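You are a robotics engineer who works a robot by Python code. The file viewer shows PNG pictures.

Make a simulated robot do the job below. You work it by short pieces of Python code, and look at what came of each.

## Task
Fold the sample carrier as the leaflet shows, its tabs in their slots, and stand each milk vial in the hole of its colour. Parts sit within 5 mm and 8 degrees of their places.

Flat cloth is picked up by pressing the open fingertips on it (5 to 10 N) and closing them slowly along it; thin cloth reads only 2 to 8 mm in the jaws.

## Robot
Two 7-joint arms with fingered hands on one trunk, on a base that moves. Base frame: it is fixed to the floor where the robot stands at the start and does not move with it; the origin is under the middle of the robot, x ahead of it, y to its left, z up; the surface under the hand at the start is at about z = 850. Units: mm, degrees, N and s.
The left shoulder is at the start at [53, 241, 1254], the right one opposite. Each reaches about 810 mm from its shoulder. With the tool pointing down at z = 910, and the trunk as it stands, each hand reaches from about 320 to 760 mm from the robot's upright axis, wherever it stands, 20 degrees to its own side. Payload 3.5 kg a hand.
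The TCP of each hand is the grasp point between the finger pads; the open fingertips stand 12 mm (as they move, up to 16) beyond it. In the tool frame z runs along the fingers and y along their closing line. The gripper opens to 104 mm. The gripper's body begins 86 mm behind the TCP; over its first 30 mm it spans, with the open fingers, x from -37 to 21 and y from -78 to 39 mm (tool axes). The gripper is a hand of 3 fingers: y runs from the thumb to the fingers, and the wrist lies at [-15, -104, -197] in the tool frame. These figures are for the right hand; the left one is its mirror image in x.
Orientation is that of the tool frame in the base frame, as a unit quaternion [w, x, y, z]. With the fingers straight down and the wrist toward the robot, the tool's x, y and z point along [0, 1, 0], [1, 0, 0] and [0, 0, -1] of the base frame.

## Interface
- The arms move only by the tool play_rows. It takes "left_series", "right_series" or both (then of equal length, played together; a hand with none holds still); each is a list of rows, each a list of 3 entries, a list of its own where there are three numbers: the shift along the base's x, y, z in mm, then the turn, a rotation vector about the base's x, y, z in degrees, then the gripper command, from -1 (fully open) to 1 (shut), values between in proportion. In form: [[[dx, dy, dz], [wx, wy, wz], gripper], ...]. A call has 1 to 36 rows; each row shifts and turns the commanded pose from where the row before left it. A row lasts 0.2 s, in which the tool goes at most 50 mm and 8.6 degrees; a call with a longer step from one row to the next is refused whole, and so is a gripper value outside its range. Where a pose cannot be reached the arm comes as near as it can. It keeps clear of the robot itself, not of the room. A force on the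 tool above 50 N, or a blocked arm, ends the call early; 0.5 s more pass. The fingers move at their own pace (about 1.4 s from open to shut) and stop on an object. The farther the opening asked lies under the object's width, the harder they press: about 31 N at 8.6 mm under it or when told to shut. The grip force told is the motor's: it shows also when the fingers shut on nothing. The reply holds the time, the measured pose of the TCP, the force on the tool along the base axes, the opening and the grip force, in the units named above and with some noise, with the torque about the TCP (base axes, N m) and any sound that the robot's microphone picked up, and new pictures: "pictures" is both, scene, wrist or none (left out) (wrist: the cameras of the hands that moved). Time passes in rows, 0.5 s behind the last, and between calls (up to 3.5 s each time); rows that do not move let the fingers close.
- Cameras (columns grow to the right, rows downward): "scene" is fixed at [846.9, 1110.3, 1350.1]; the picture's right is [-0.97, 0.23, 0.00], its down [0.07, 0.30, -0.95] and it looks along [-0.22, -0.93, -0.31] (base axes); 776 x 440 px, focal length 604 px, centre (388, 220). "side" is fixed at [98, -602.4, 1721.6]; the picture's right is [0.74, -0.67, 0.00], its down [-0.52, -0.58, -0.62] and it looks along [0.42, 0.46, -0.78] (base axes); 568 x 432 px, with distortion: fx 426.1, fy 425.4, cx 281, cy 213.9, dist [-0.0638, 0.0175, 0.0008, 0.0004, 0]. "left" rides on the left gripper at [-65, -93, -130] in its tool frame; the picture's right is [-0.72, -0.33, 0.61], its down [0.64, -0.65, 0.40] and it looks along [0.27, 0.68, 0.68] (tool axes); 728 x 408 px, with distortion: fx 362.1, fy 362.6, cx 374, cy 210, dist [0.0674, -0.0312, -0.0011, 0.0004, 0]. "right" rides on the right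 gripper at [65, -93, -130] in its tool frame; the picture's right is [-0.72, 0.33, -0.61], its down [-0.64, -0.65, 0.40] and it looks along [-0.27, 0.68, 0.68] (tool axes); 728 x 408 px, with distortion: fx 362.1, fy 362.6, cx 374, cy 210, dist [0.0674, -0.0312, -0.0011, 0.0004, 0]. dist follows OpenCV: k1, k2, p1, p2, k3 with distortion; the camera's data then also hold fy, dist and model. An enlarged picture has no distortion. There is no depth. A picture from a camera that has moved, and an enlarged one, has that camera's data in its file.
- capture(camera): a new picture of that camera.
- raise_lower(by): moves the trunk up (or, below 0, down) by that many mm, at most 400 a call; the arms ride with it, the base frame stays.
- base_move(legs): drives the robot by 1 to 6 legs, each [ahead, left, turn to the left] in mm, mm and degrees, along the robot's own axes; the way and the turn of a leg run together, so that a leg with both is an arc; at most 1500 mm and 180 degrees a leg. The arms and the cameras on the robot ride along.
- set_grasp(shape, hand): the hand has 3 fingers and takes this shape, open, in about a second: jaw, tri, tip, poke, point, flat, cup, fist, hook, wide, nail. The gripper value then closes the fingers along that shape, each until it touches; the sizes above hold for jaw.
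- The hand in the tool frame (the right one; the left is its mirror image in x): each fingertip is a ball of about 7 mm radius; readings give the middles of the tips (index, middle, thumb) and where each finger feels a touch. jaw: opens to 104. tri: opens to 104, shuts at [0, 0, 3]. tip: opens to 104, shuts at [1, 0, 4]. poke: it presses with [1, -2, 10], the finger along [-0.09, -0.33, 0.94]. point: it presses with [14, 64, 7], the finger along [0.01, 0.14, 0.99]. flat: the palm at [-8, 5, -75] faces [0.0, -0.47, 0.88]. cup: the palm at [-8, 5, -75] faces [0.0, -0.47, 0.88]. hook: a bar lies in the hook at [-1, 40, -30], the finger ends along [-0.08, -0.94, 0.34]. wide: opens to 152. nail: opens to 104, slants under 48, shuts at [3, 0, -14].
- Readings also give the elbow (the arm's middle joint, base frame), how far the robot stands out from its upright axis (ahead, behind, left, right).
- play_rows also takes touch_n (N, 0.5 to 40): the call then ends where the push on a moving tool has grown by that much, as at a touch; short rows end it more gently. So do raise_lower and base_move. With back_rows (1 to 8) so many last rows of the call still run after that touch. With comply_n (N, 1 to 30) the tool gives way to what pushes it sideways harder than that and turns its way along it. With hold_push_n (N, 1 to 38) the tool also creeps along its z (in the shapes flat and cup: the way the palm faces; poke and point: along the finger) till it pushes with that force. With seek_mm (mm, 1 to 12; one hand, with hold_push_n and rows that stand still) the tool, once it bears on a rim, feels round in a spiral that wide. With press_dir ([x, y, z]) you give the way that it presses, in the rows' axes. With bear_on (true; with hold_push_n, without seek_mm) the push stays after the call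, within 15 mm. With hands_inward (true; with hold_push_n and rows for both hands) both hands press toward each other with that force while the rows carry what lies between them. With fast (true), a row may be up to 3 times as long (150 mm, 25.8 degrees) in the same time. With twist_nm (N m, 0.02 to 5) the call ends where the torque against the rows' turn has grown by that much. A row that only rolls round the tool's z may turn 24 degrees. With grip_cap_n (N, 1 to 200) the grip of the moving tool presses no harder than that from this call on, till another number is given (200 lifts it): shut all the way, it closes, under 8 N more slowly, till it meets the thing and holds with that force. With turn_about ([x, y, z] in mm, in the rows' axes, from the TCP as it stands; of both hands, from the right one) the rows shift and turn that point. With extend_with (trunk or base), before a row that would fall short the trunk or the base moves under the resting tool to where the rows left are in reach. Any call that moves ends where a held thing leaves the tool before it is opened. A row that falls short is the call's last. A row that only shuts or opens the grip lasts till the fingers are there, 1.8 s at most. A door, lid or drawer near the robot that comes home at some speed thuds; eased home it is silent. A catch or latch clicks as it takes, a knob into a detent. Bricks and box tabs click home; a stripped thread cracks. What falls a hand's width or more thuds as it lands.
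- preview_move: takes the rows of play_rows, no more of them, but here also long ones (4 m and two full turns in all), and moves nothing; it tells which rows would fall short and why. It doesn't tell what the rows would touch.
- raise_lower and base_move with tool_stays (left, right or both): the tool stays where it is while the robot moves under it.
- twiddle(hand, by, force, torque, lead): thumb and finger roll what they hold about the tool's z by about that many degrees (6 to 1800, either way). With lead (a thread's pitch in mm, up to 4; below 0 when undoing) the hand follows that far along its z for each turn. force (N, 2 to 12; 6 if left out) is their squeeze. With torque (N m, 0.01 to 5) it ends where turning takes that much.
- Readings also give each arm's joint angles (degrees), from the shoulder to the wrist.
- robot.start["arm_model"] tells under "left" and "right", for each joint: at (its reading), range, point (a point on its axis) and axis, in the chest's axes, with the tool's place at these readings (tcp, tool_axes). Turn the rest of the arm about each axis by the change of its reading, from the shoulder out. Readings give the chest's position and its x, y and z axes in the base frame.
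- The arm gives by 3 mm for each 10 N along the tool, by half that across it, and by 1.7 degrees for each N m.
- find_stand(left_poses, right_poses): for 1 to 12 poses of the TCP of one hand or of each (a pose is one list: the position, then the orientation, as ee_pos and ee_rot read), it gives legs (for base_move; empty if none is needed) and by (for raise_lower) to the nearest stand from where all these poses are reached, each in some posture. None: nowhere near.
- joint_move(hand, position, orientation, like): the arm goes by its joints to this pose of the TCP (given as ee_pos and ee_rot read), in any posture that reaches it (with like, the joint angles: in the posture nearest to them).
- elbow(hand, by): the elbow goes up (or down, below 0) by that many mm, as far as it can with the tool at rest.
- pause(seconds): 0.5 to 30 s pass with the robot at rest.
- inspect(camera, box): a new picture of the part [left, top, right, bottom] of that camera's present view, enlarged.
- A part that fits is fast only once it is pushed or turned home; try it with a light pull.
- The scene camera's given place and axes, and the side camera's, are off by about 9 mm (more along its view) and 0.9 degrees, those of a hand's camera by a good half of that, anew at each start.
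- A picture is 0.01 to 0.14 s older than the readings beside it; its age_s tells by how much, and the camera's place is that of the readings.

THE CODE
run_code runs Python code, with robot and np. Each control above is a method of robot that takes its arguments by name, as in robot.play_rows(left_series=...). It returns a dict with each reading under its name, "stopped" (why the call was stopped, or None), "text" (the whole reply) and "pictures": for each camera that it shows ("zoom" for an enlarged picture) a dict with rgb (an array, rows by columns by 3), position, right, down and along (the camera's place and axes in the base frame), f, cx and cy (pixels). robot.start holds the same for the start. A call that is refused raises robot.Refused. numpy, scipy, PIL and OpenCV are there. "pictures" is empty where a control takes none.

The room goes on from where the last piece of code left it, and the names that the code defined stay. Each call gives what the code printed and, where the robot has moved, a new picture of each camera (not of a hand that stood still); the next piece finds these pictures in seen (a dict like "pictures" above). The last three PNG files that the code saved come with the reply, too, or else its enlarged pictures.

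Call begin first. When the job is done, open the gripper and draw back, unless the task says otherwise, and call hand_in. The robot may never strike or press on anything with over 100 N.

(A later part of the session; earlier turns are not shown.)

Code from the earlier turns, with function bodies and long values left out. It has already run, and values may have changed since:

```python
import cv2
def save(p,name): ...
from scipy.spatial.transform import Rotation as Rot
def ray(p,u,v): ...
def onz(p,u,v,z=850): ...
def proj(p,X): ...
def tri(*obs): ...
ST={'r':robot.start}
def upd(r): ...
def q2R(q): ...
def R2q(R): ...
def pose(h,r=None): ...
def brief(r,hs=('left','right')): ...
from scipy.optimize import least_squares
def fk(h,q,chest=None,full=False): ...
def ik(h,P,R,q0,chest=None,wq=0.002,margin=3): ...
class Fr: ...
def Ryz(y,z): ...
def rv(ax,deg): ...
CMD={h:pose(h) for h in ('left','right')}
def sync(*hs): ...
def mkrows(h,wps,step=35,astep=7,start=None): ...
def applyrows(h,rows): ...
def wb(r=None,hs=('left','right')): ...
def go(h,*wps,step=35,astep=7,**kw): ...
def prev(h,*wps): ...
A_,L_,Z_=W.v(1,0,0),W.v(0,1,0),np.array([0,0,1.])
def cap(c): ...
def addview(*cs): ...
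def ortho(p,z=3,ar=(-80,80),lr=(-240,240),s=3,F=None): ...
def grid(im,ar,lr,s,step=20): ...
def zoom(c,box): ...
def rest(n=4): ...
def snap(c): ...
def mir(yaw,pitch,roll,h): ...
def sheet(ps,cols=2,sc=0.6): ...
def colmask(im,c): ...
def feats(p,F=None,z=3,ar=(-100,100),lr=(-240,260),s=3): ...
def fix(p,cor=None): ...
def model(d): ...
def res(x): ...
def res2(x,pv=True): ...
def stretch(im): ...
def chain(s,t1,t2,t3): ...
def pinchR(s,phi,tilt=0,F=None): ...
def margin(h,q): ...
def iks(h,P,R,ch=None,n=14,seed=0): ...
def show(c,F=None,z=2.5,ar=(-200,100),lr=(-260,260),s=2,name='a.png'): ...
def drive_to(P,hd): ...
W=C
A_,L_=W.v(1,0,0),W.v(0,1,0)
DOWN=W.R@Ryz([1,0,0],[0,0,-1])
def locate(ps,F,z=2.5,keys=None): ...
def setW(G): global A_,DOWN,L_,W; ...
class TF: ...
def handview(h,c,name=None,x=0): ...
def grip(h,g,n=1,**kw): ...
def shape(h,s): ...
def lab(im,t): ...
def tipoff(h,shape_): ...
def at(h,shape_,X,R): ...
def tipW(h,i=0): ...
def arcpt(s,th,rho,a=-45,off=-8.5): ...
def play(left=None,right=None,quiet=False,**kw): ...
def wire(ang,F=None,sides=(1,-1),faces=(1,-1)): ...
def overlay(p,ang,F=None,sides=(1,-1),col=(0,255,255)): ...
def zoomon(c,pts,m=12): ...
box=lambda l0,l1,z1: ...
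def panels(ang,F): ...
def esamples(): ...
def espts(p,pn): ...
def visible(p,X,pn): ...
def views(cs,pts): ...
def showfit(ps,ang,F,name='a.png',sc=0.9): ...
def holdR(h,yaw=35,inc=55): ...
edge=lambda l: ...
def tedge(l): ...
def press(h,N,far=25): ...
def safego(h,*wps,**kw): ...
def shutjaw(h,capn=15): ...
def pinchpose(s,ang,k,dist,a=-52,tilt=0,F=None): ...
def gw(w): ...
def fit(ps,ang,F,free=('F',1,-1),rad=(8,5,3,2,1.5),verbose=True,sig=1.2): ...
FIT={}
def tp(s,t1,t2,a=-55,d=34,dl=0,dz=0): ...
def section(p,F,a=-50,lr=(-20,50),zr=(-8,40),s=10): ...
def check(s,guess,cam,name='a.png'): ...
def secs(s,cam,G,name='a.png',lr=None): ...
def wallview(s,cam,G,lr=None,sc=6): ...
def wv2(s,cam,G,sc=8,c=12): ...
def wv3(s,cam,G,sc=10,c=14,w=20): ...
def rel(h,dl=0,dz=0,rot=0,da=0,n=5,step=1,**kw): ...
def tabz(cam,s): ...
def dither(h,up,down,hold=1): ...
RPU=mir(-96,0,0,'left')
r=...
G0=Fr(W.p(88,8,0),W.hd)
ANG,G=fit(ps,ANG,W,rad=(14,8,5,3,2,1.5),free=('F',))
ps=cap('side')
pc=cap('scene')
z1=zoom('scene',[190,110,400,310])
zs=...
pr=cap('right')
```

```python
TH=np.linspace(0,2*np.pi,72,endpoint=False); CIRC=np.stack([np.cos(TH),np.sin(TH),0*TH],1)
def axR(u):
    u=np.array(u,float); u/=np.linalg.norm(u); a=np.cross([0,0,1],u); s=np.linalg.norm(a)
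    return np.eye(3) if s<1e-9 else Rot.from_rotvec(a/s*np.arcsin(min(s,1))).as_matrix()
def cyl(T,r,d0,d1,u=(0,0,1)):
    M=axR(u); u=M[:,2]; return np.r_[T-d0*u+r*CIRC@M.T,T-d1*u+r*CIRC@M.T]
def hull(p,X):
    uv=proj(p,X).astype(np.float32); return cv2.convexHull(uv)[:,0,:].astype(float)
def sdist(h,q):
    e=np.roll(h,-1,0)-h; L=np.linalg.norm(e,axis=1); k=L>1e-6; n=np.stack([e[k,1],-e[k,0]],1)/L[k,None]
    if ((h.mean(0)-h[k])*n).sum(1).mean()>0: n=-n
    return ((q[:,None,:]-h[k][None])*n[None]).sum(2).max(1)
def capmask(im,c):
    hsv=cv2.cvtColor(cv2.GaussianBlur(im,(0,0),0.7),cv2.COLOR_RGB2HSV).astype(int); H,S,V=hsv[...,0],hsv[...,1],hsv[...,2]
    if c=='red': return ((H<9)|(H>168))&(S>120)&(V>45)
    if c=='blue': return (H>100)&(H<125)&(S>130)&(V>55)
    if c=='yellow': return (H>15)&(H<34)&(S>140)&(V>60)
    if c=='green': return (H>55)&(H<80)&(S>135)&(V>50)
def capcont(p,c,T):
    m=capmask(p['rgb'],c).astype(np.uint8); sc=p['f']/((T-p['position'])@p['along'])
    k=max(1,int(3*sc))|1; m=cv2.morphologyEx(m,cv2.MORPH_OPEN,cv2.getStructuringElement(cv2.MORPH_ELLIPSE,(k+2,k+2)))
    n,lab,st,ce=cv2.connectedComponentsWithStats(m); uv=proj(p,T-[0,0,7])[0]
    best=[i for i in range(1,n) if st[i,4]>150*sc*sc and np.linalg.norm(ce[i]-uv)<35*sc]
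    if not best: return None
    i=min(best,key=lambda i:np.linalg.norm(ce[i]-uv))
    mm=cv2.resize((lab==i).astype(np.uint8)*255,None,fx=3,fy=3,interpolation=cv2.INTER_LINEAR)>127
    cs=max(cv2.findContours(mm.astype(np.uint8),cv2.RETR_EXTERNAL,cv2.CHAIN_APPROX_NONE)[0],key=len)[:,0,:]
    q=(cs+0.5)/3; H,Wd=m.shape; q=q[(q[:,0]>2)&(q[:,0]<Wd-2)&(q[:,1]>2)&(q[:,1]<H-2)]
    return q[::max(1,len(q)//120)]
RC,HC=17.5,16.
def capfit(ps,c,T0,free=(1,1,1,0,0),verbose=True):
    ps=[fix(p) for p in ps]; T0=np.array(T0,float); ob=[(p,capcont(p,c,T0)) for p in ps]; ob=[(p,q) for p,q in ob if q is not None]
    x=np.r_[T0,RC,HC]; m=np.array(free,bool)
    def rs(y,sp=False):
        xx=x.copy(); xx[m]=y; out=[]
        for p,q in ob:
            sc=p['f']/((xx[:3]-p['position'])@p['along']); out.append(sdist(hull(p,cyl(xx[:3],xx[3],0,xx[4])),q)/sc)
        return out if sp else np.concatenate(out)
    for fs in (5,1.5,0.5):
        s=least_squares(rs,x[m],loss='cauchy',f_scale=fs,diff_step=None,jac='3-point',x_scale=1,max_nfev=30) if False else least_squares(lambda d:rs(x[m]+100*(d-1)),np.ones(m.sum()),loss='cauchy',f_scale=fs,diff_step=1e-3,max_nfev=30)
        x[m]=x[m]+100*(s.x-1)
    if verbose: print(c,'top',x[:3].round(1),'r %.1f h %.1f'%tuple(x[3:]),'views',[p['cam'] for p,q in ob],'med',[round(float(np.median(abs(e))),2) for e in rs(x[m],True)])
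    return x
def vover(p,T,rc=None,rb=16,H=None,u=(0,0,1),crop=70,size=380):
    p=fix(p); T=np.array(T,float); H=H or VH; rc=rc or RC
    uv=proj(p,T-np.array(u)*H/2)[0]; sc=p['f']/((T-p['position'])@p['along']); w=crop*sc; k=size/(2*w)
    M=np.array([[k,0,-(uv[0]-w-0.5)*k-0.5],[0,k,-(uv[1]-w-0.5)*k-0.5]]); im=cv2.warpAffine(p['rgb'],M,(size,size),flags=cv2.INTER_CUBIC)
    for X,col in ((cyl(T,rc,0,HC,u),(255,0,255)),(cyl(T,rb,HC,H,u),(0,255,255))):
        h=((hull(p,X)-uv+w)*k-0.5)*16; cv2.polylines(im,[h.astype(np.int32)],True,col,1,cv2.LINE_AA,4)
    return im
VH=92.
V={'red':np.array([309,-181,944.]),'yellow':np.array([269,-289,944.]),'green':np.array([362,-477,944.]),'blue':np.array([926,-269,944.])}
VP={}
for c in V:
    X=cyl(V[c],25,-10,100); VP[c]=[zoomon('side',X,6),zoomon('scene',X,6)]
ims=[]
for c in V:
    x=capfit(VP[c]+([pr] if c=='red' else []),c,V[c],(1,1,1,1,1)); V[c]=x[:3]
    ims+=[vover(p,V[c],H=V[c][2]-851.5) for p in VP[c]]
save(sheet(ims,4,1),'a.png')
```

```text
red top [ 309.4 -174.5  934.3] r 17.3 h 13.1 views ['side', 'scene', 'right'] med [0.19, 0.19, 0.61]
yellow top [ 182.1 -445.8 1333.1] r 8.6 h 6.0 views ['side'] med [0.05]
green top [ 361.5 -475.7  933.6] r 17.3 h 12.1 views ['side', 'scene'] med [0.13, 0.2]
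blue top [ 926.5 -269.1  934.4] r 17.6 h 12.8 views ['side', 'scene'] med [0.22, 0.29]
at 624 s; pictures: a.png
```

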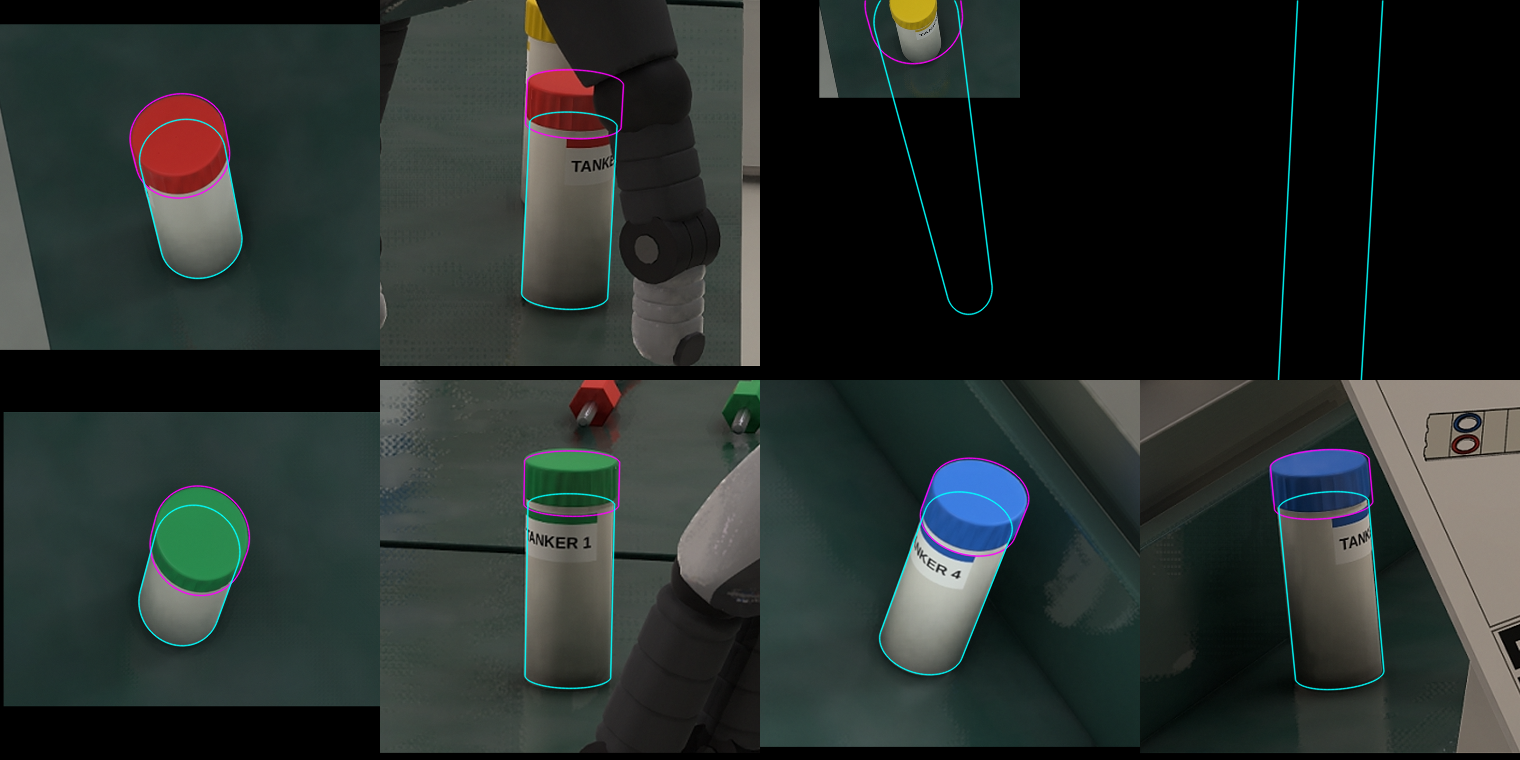

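```python
RC,HC,VH=17.4,12.7,82.5
V['yellow']=capfit(VP['yellow'][:1],'yellow',[269,-285,934.],(1,1,0,0,0))[:3]
for c in V: V[c][2]=934.
def nm(P): return np.array([0.909*P[0]-0.416*P[1],0.416*P[0]+0.909*P[1]])
def xy(n,m): return np.array([0.909*n+0.416*m,-0.416*n+0.909*m])/(0.909**2+0.416**2)
for c in V: print(c,V[c],nm(V[c]),W.inv(V[c]))
print('robot nm',nm(ST['r']['robot x, y, heading']))
def ps7(P,R): return [float(v) for v in np.r_[P,R2q(R)]]
HOLE={'red':(-29,39.5),'blue':(29,39.5),'green':(-29,-39.5),'yellow':(29,-39.5)}
def tryfs(**kw):
    try:
        r=robot.find_stand(**kw); print(r['text'])
    except Exception as e: print('ERR',e)
tryfs(right_poses=[ps7(V['green'],mir(-10,0,0,'right')),ps7(W.p(29,-39,85),mir(-60,0,0,'right')),ps7(W.p(-29,39,85),mir(-60,0,0,'right')),ps7(V['red'],mir(-25,0,0,'right'))])
for yaw in (0,45,90,-45,-90):
    for h in ('left','right'):
        print(h,yaw); tryfs(**{h+'_poses':[ps7(V['blue'],rv(Z_,yaw)@DOWN)]})
```

```text
yellow top [ 267.5 -283.   934. ] r 17.4 h 12.7 views ['side'] med [0.12]
red [ 309.4 -174.5  934. ] [353.8 -30. ] [ -64.5 -354.1   82.5]
yellow [ 267.5 -283.   934. ] [ 360.9 -145.9] [ -53.5 -469.9   82.5]
green [ 361.5 -475.7  934. ] [ 526.5 -282. ] [ 116.7 -600.2   82.5]
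blue [ 926.5 -269.1  934. ] [954.1 140.8] [ 529.8 -162.9   82.5]
robot nm [-134.4  297.8]
legs: [[150.0, -75.0, 0.0]]
by: 0.0
left 0
legs: [[300.0, -75.0, 0.0], [0.0, 0.0, -60.0]]
by: -100.0
right 0
legs: [[600.0, 375.0, 0.0]]
by: 0.0
left 45
legs: [[300.0, -225.0, 0.0], [0.0, 0.0, -60.0]]
by: -100.0
right 45
legs: [[675.0, 375.0, 0.0]]
by: -100.0
left 90
legs: [[300.0, -225.0, 0.0], [0.0, 0.0, -60.0]]
by: -100.0
right 90
legs: [[675.0, 375.0, 0.0], [0.0, 0.0, 15.0]]
by: -100.0
left -45
legs: [[300.0, -75.0, 0.0], [0.0, 0.0, -60.0]]
by: -100.0
right -45
legs: [[525.0, 375.0, 0.0]]
by: -100.0
left -90
legs: [[525.0, 375.0, 0.0], [0.0, 0.0, -90.0]]
by: -100.0
right -90
legs: [[600.0, 375.0, 0.0]]
by: -100.0
at 628 s; pictures: scene, side
```

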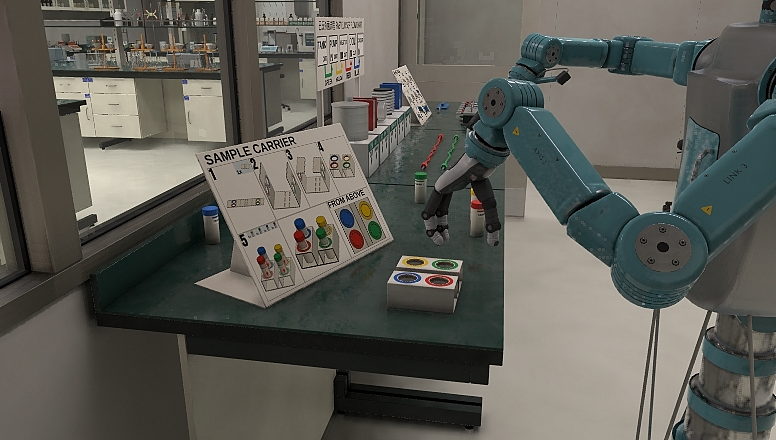

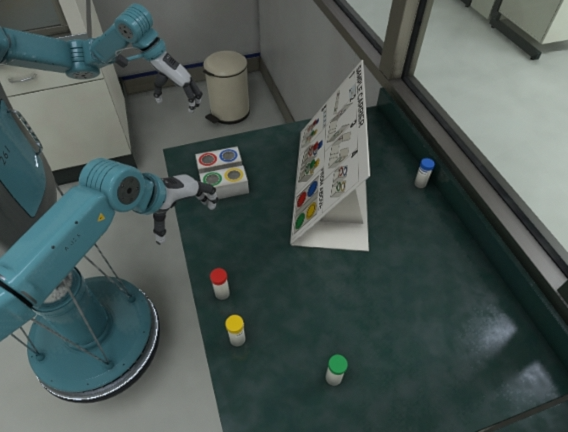

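```python
sync()
safego('left',(W.p(-120,170,260),None),(W.p(-230,330,300),mir(-10,0,0,'left')))
drive_to(xy(-45,200),-27)
wb()
print(nm(ST['r']['robot x, y, heading']))
```

```text
t=632.8 stopped=None
 left: W [-228.7  328.1  298. ] err [ 1.3 -1.9 -2. ] [ 0.1 -0.1  0.1] F [0.3 0.1 0.1] T [0.0, 0.0, 0.0] w 74.3 gf 0.0 q [ 51 117 -36 137  98 -50  25]
[35.7, 202.2, -26.9] None
t=635.0 stopped=None
 left: W [-136.3  234.   299.4] err [0. 0. 0.] [0. 0. 0.] F [ 0.8 -0.5  0.8] T [0.0, 0.0, 0.01] w 74.3 gf 0.1 q [ 51 117 -35 137  98 -51  25]
 right: W [ -14.  -405.1  231.5] err [0. 0. 0.] [0. 0. 0.] F [ 0.2 -0.   0.3] T [0.04, -0.0, 0.01] w 95.6 gf 0.1 q [ 97  71 -88 118  83 -57  15]
[-51.7 198.7]
at 635 s; pictures: scene, right, left, side
```

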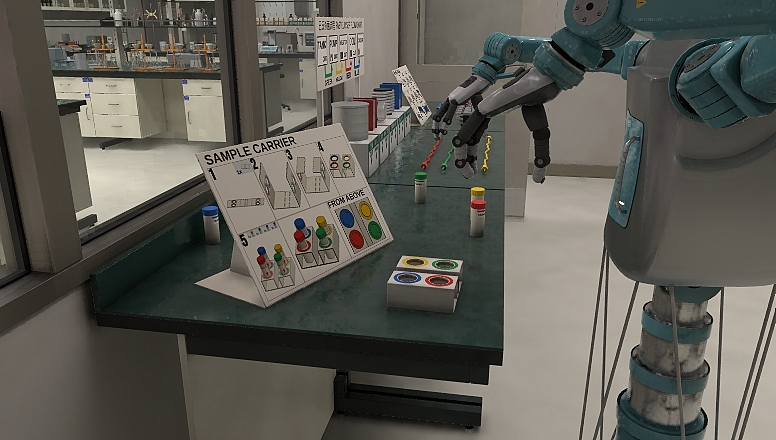

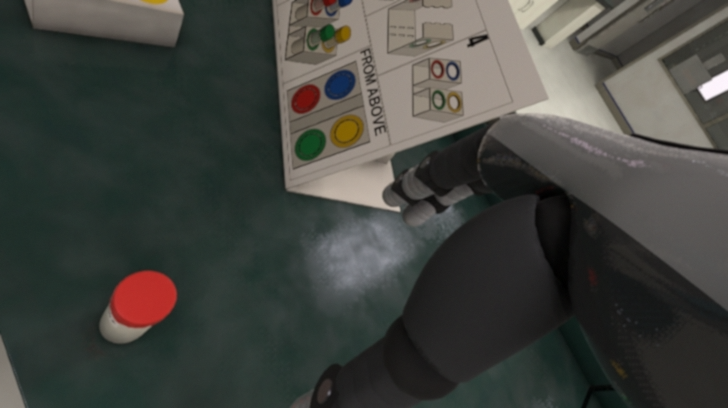

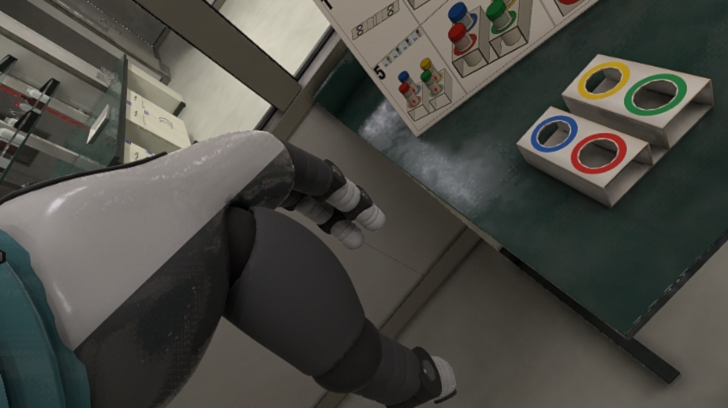

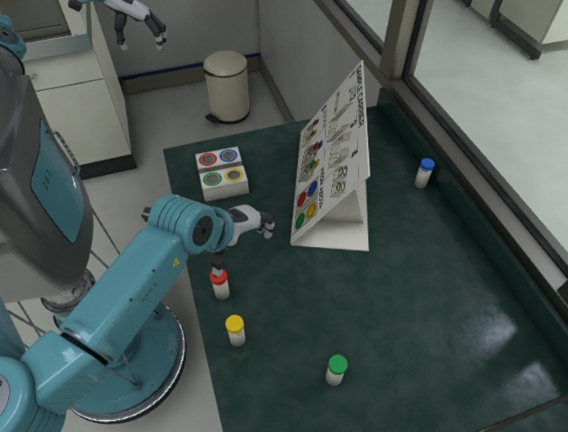

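```python
capfit([cap('right')],'red',V['red'],(1,1,0,0,0))
RP=mir(-20,0,0,'right')
safego('right',(V['yellow']+[0,0,120],RP,gw(70)),(V['yellow']+[0,0,45],RP),(None,None,None,3))
pr=cap('right'); x=capfit([pr],'yellow',V['yellow'],(1,1,0,0,0))
X=cyl(V['yellow'],25,-10,100); pz=[zoomon('scene',X,6),zoomon('side',X,6)]
x=capfit([pr]+pz,'yellow',V['yellow'],(1,1,1,0,0))
B=box(-80,80,50)
ps=[zoomon('left',B),zoomon('side',B),zoomon('scene',B)]
a,G=fit(ps,ANG,W,free=('F',)); showfit(FIT['ps'],ANG,G)
save(sheet([vover(p,x[:3]) for p in [pr]+pz],3,1),'b.png')
```

```text
red top [ 311.6 -174.2  934. ] r 17.4 h 12.7 views ['right'] med [0.18]
t=639.9 stopped=None
 right: W [ -54.5 -469.   129.8] err [-1.   0.8  2.3] [-0.2  0.1 -0.3] F [-1.2 -0.3  0.1] T [-0.04, -0.02, 0.01] w 69.7 gf 0.2 q [ 83  83 -94 124  61 -44  31]
yellow top [ 267.9 -283.8  934. ] r 17.4 h 12.7 views ['right'] med [0.13]
yellow top [ 267.7 -283.5  934.2] r 17.4 h 12.7 views ['right', 'scene', 'side'] med [0.2, 0.26, 0.34]
Traceback (most recent call last):
  File "code98", line 9, in <module>
    a,G=fit(ps,ANG,W,free=('F',)); showfit(FIT['ps'],ANG,G)
        ~~~^^^^^^^^^^^^^^^^^^^^^^
  File "code45", line 14, in fit
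    pn=panels(*un(x)); obs=[]
  File "code25", line 4, in panels
    out=[(F.p(0,-70,TH),F.v(1,0,0),F.v(0,1,0),Z_,140,('base',0))]
          ~~~^^^^^^^^^^
  File "code6", line 29, in p
    def p(s,*x): return s.o+s.R@np.array(x[0] if len(x)==1 else x,float)
                                ~~~~~~~~^^^^^^^^^^^^^^^^^^^^^^^^^^^^^^^^
ValueError: setting an array element with a sequence. The requested array has an inhomogeneous shape after 1 dimensions. The detected shape was (3,) + inhomogeneous part.
at 640 s; pictures: scene, right, side, 907_zoom.png, 909_zoom.png, 911_zoom.png
```

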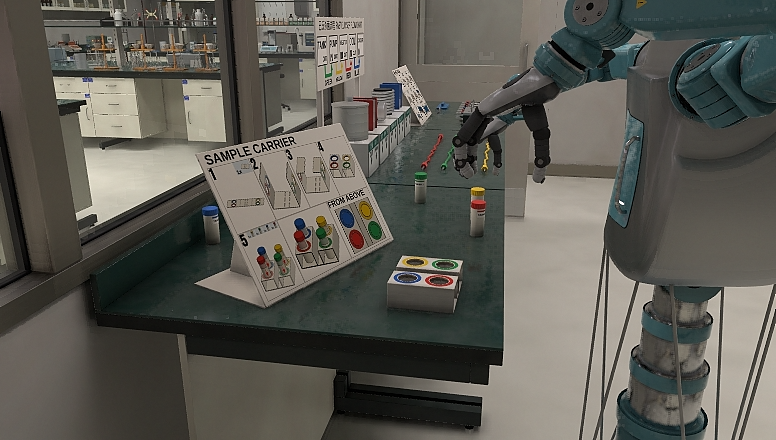

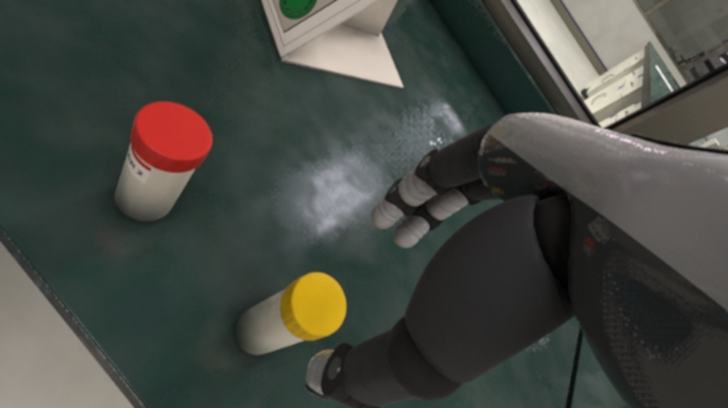

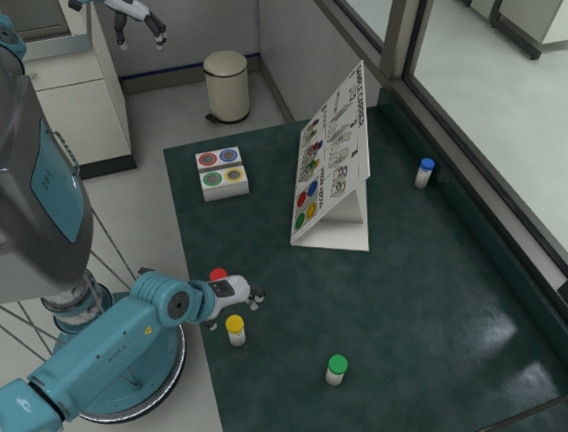

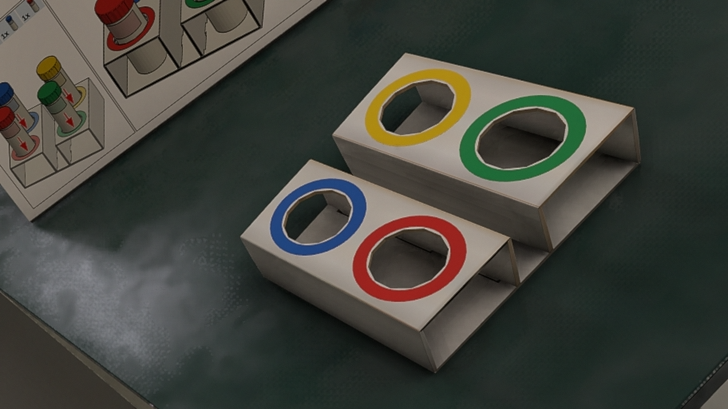

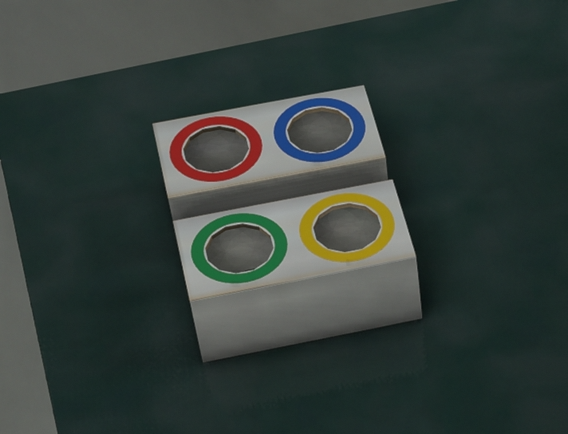

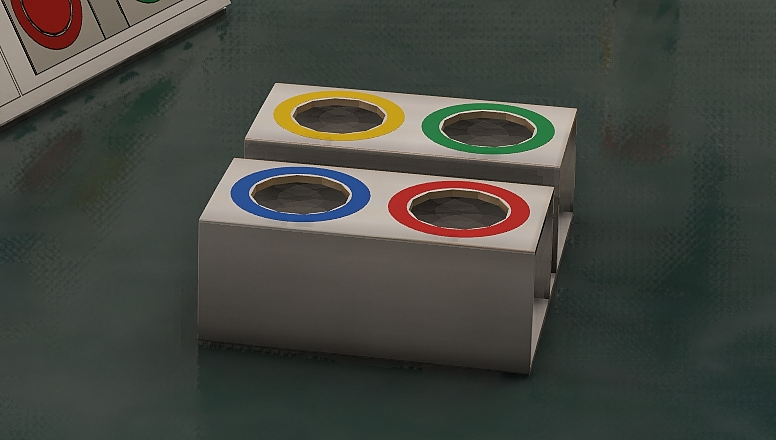

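```python
TH=1.25
a,G=fit(ps,ANG,W,free=('F',)); showfit(FIT['ps'],ANG,G)
V['yellow']=np.array([267.9,-283.8,934.])
def tcp_for(h,T,R,off=None):
    off=np.array(off if off is not None else [(-2 if h=='right' else 2),0,-2.5])
    return np.array(T)-R@off
def settle(h,P,R,tol=0.7,n=2,**kw):
    for i in range(n):
        Pm,Rm=pose(h); e=np.array(P)-Pm
        if np.linalg.norm(e)<tol: break
        go(h,(CMD[h][0]+e*0.8,None),(None,None,None,2),quiet=True,**kw)
    wb(None,[h])
h='right'; P=tcp_for(h,V['yellow'],RP)
go(h,(P+[0,0,25],RP,gw(56)),(None,None,None,2),step=12)
go(h,(P,RP),(None,None,None,2),step=6,touch_n=3)
settle(h,P,RP)
print(ST['r']['right_fingertips'])
pr=cap('right'); x=capfit([pr],'yellow',V['yellow'],(1,1,0,0,0)); Pm,Rm=pose(h); print('cap top in tool',Rm.T@(x[:3]-Pm))
X=cyl(V['yellow'],40,-30,100); pz=[zoomon('scene',X,6),zoomon('side',X,6)]
save(sheet([vover(p,x[:3]) for p in [pr]+pz],3,1),'b.png')
```

```text
fit: shift [0.2 2.4] turn -0.02 L [93.1 87.  90.3] R [93.5 86.5 92.7] n [72, 33, 267, 19, 28, 267, 22] med 0.18 tipL [10.4  0.5] tipR [-11.9   0.7] offs [[0.5, -1.0, -2.1], [-0.5, 4.8, -1.5], [0.1, -3.8, -1.3]]
t=641.1 stopped=None
 right: W [ -53.2 -466.9  105.5] err [0.3 1.6 0.5] [-0.2  0.1 -0.3] F [-0.1  0.3 -0.6] T [0.03, 0.01, 0.0] w 56.2 gf 0.1 q [ 80  82 -95 123  56 -42  34]
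t=642.7 stopped=None
 right: W [ -54.3 -467.2   81.7] err [-0.8  1.3  1.7] [-0.2  0.1 -0.3] F [ 0.6 -0.4  0.2] T [0.02, 0.02, 0.0] w 56.4 gf 0.2 q [ 76  80 -96 121  52 -38  37]
t=644.1 stopped=None
 right: W [ -53.3 -469.5   81. ] err [0.7 0.9 1.2] [-0.2  0.1 -0.3] F [-0.4 -0.3 -0.2] T [0.0, 0.0, 0.04] w 56.4 gf 0.1 q [ 76  80 -96 120  52 -38  36]
[[5.7, 35.6, 3.4], [-10.7, 35.4, 4.7], [-0.2, -35.5, 2.7]]
yellow top [ 269.5 -284.   934. ] r 17.4 h 12.7 views ['right'] med [0.17]
cap top in tool [-1.   1.7 -1.5]
at 644 s; pictures: scene, right, side, a.png, b.png
```

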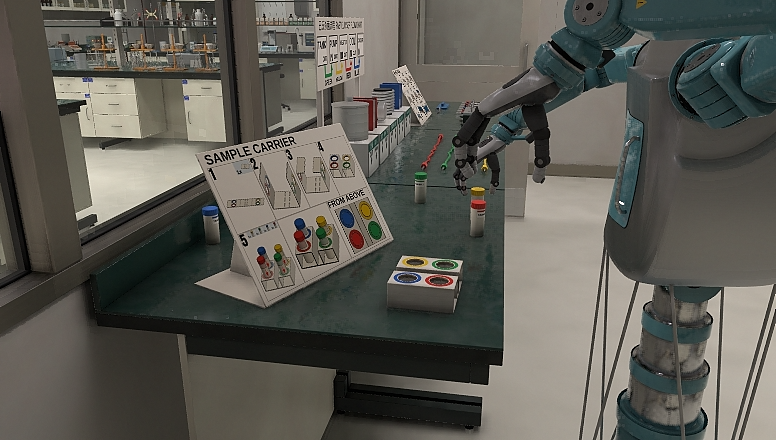

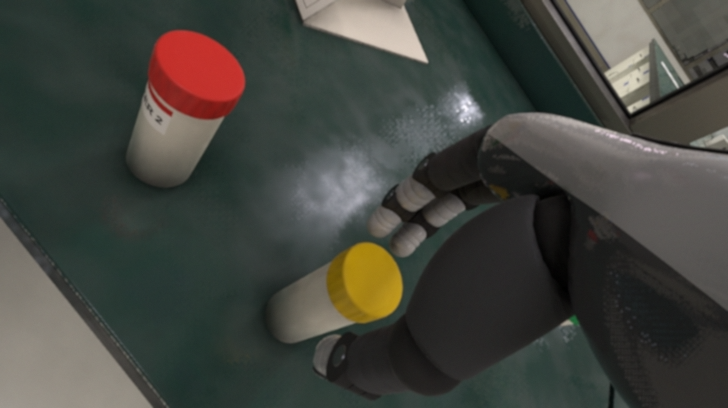

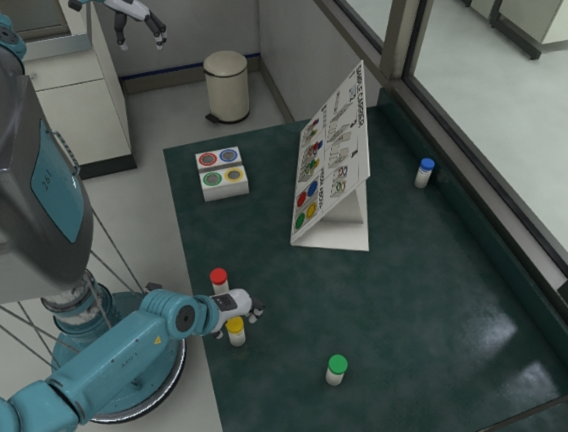

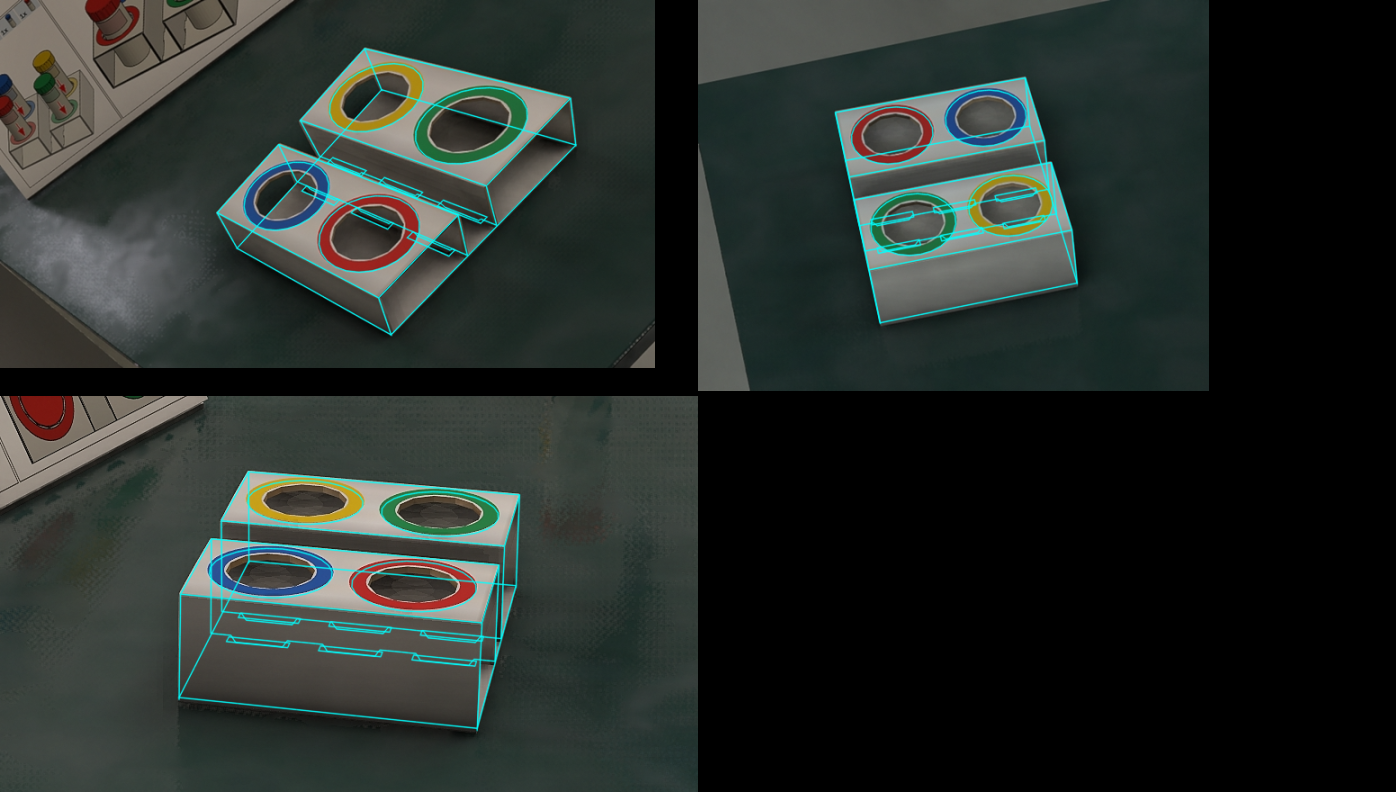

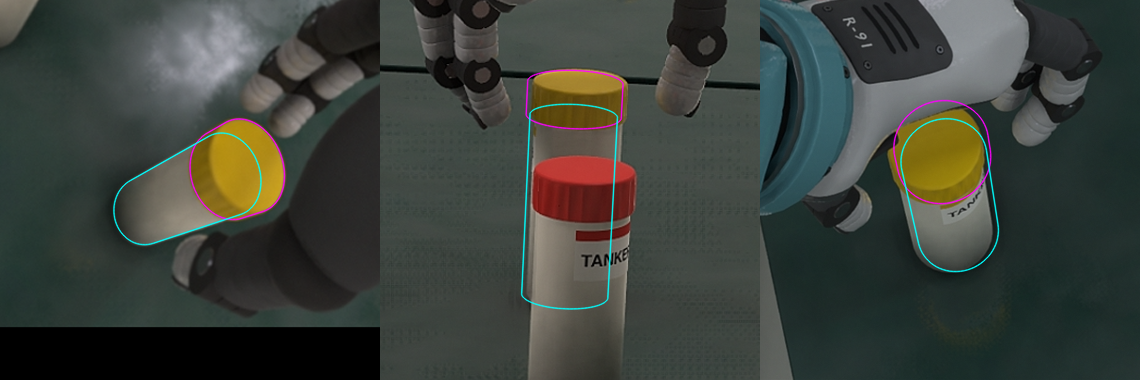

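```python
Pc,Rc=CMD[h]
go(h,(Pc+RP@np.array([0.5,1.0,1.5]),None),(None,None,None,2),quiet=True)
grip(h,gw(42),3,grip_cap_n=6,quiet=True)
r=grip(h,1,6,grip_cap_n=6); print(r['right_fingertips'])
r=grip(h,1,3,grip_cap_n=12); print(r['text'])
go(h,(CMD[h][0]+[0,0,20],None),(None,None,None,3),step=6)
pr=cap('right'); Pm,Rm=pose(h); T=V['yellow']+[0,0,20]
X=cyl(T,40,-30,100); pz=[zoomon('scene',X,6),zoomon('side',X,6)]
x=capfit([pr]+pz,'yellow',T,(1,1,1,0,0));  print('cap top in tool',Rm.T@(x[:3]-Pm))
save(sheet([vover(p,x[:3]) for p in [pr]+pz],3,1),'b.png')
```

```text
t=648.0 stopped=None
 right: W [ -52.7 -468.8   80.2] err [0.5 0.8 1.9] [-0.2  0.1 -0.1] F [-0.7 -0.7 -0.3] T [0.05, -0.01, -0.04] w 26.8 gf 5.9 q [ 76  80 -96 120  51 -38  37]
[[7.0, 20.3, 4.3], [-11.9, 20.5, 3.7], [0.3, -21.6, 2.3]]
t=648.7 stopped=None
 right: W [ -52.8 -468.9   80.1] err [0.4 0.6 1.8] [-0.2  0.1 -0.1] F [ 0.9 -0.2  0. ] T [0.01, 0.03, 0.01] w 25.5 gf 12.1 q [ 76  80 -96 120  51 -38  37]
t: 648.7
left_ee_pos: [507.9, 383.7, 1151.0]
left_ee_rot: [-0.001, 0.894, 0.449, 0.001]
left_force: [0.8, -0.4, 0.0]
left_mean force: [0.13, 0.16, 0.02]
left_wrist_torque: [0.04, 0.01, 0.01]
left_gripper_width: 74.3
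left_finger_force: 0.0
left_shape: jaw
left_fingertips: [[-6.2, 45.0, 4.6], [11.2, 45.0, 4.0], [-0.3, -45.2, 2.9]]
left_joint angles: [50.6, 116.9, -35.3, 137.3, 97.6, -50.7, 24.7]
left_elbow: [253.7, 671.3, 1363.1]
right_ee_pos: [268.6, -282.5, 931.6]
right_ee_rot: [0.0, 0.747, 0.665, -0.002]
right_force: [0.7, -0.6, 0.0]
right_mean force: [-0.38, -0.14, 0.03]
right_wrist_torque: [0.02, 0.02, 0.01]
right_gripper_width: 25.5
right_finger_force: 12.1
right_shape: jaw
right_fingertips: [[6.0, 19.7, 3.4], [-11.7, 19.8, 4.1], [0.3, -21.6, 2.3]]
right_touch: [[3.2, 14.6, 4.1], [-8.7, 14.8, 4.8], [-1.4, -17.1, 3.3]]
right_joint angles: [76.3, 80.1, -96.5, 120.3, 51.4, -37.9, 36.8]
right_elbow: [-93.7, -331.1, 1226.8]
right joints allow a turn about the tool's z of: [140.0, -10.0]
trunk travel left (down, up): [-354.0, 401.0]
robot x, y, heading: [35.8, 202.0, -26.9]
stands out: [488.0, 240.0, 591.0, 598.0]
chest position: [62.9, 187.1, 1259.0]
chest axes: [[0.8882, -0.4509, -0.0886], [0.4526, 0.8917, 0.0], [0.079, -0.0401, 0.9961]]
t=650.3 stopped=None
 right: W [ -52.7 -467.1   99.4] err [0.5 2.5 1.1] [-0.2  0.1 -0.1] F [-0.   0.8 -1.1] T [0.08, 0.03, -0.01] w 25.5 gf 12.1 q [ 78  82 -95 122  55 -41  34]
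yellow top [ 268.1 -283.8  954.5] r 17.4 h 12.7 views ['right', 'scene', 'side'] med [1.46, 0.31, 0.57]
cap top in tool [-3.1 -1.  -3.6]
at 650 s; pictures: scene, right, side, b.png
```

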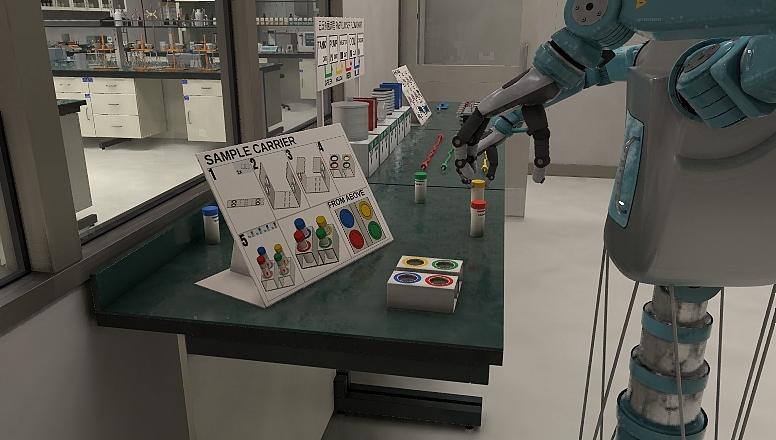

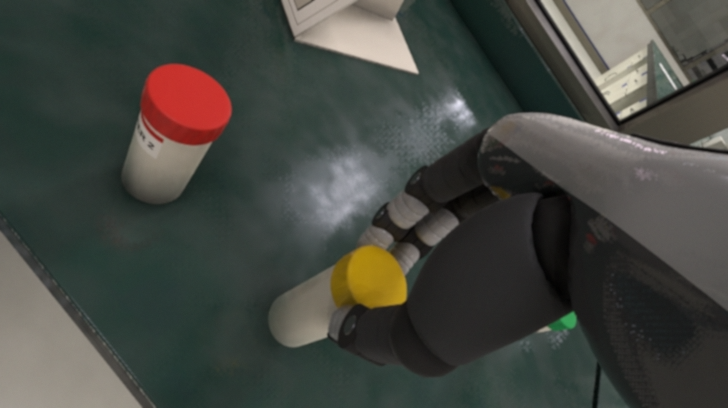

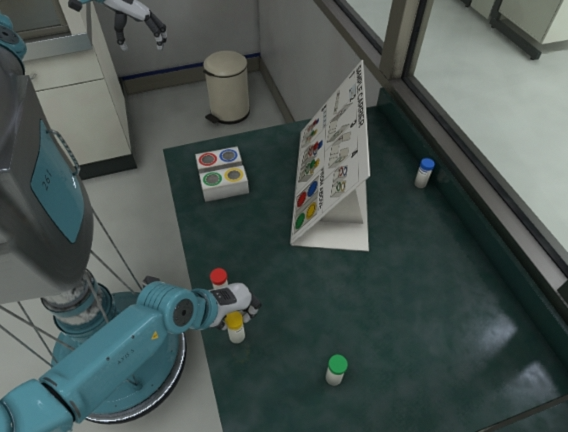

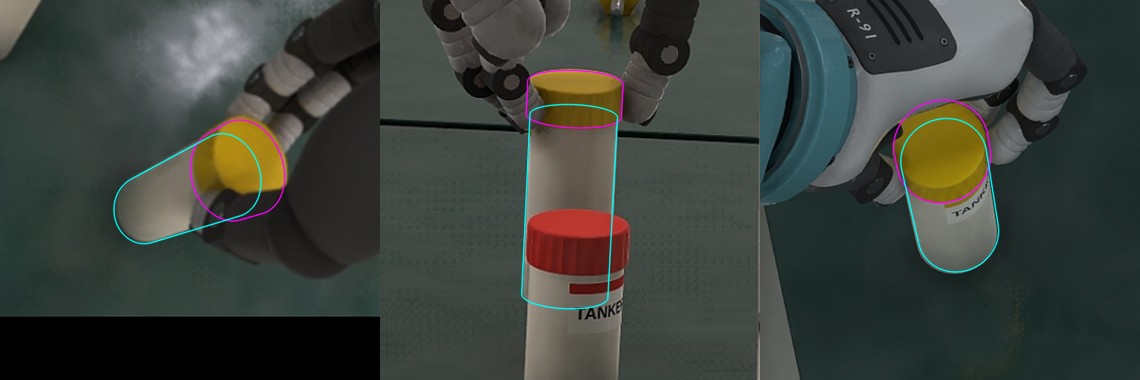

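```python
OFF={'right':np.array([-2.5,-0.5,-3.0])}
RI=mir(-60,0,0,'right')
def holeT(c,zb): return W.p(*HOLE[c],zb+VH)
P1=CMD[h][0].copy(); P1[2]=1060
Ph=tcp_for(h,holeT('yellow',100),RI,OFF[h])
prev(h,(P1,None),(Ph,RI),(tcp_for(h,holeT('yellow',2),RI,OFF[h]),RI))
safego(h,(P1,None),(Ph,RI),(tcp_for(h,holeT('yellow',65),RI,OFF[h]),RI),(None,None,None,3),step=25)
B=box(-80,80,150)
ps=[zoomon('right',box(-80,80,110)),zoomon('left',B),zoomon('side',B),zoomon('scene',B)]
a,G=fit(ps,ANG,W,free=('F',)); showfit(FIT['ps'],ANG,G)
```

```text
right preview: every row is in reach
right fingertips at the last pose, as now bent (base frame): [[546.0, 85.0, 929.0], [556.0, 71.0, 929.0], [515.0, 57.0, 930.0]]
t=656.0 stopped=None
 right: W [ 27.2 -34.6 143.9] err [ 0.1  3.2 -0.6] [-0.1 -0.2  0.1] F [ 0.3 -0.6 -0.6] T [-0.04, 0.03, 0.03] w 24.8 gf 12.0 q [ 87   6 -92  78  73 -50  16]
fit: shift [0.3 2.1] turn -0.10 L [93.1 87.  90.3] R [93.5 86.5 92.7] n [105, 36, 300, 32, 35, 294, 22] med 0.19 tipL [10.4  0.5] tipR [-11.9   0.7] offs [[0.4, 2.6, -0.5], [0.6, -1.5, -2.0], [-1.0, 2.6, 0.7], [0.1, -3.8, -1.1]]
at 656 s; pictures: scene, right, side, a.png
```

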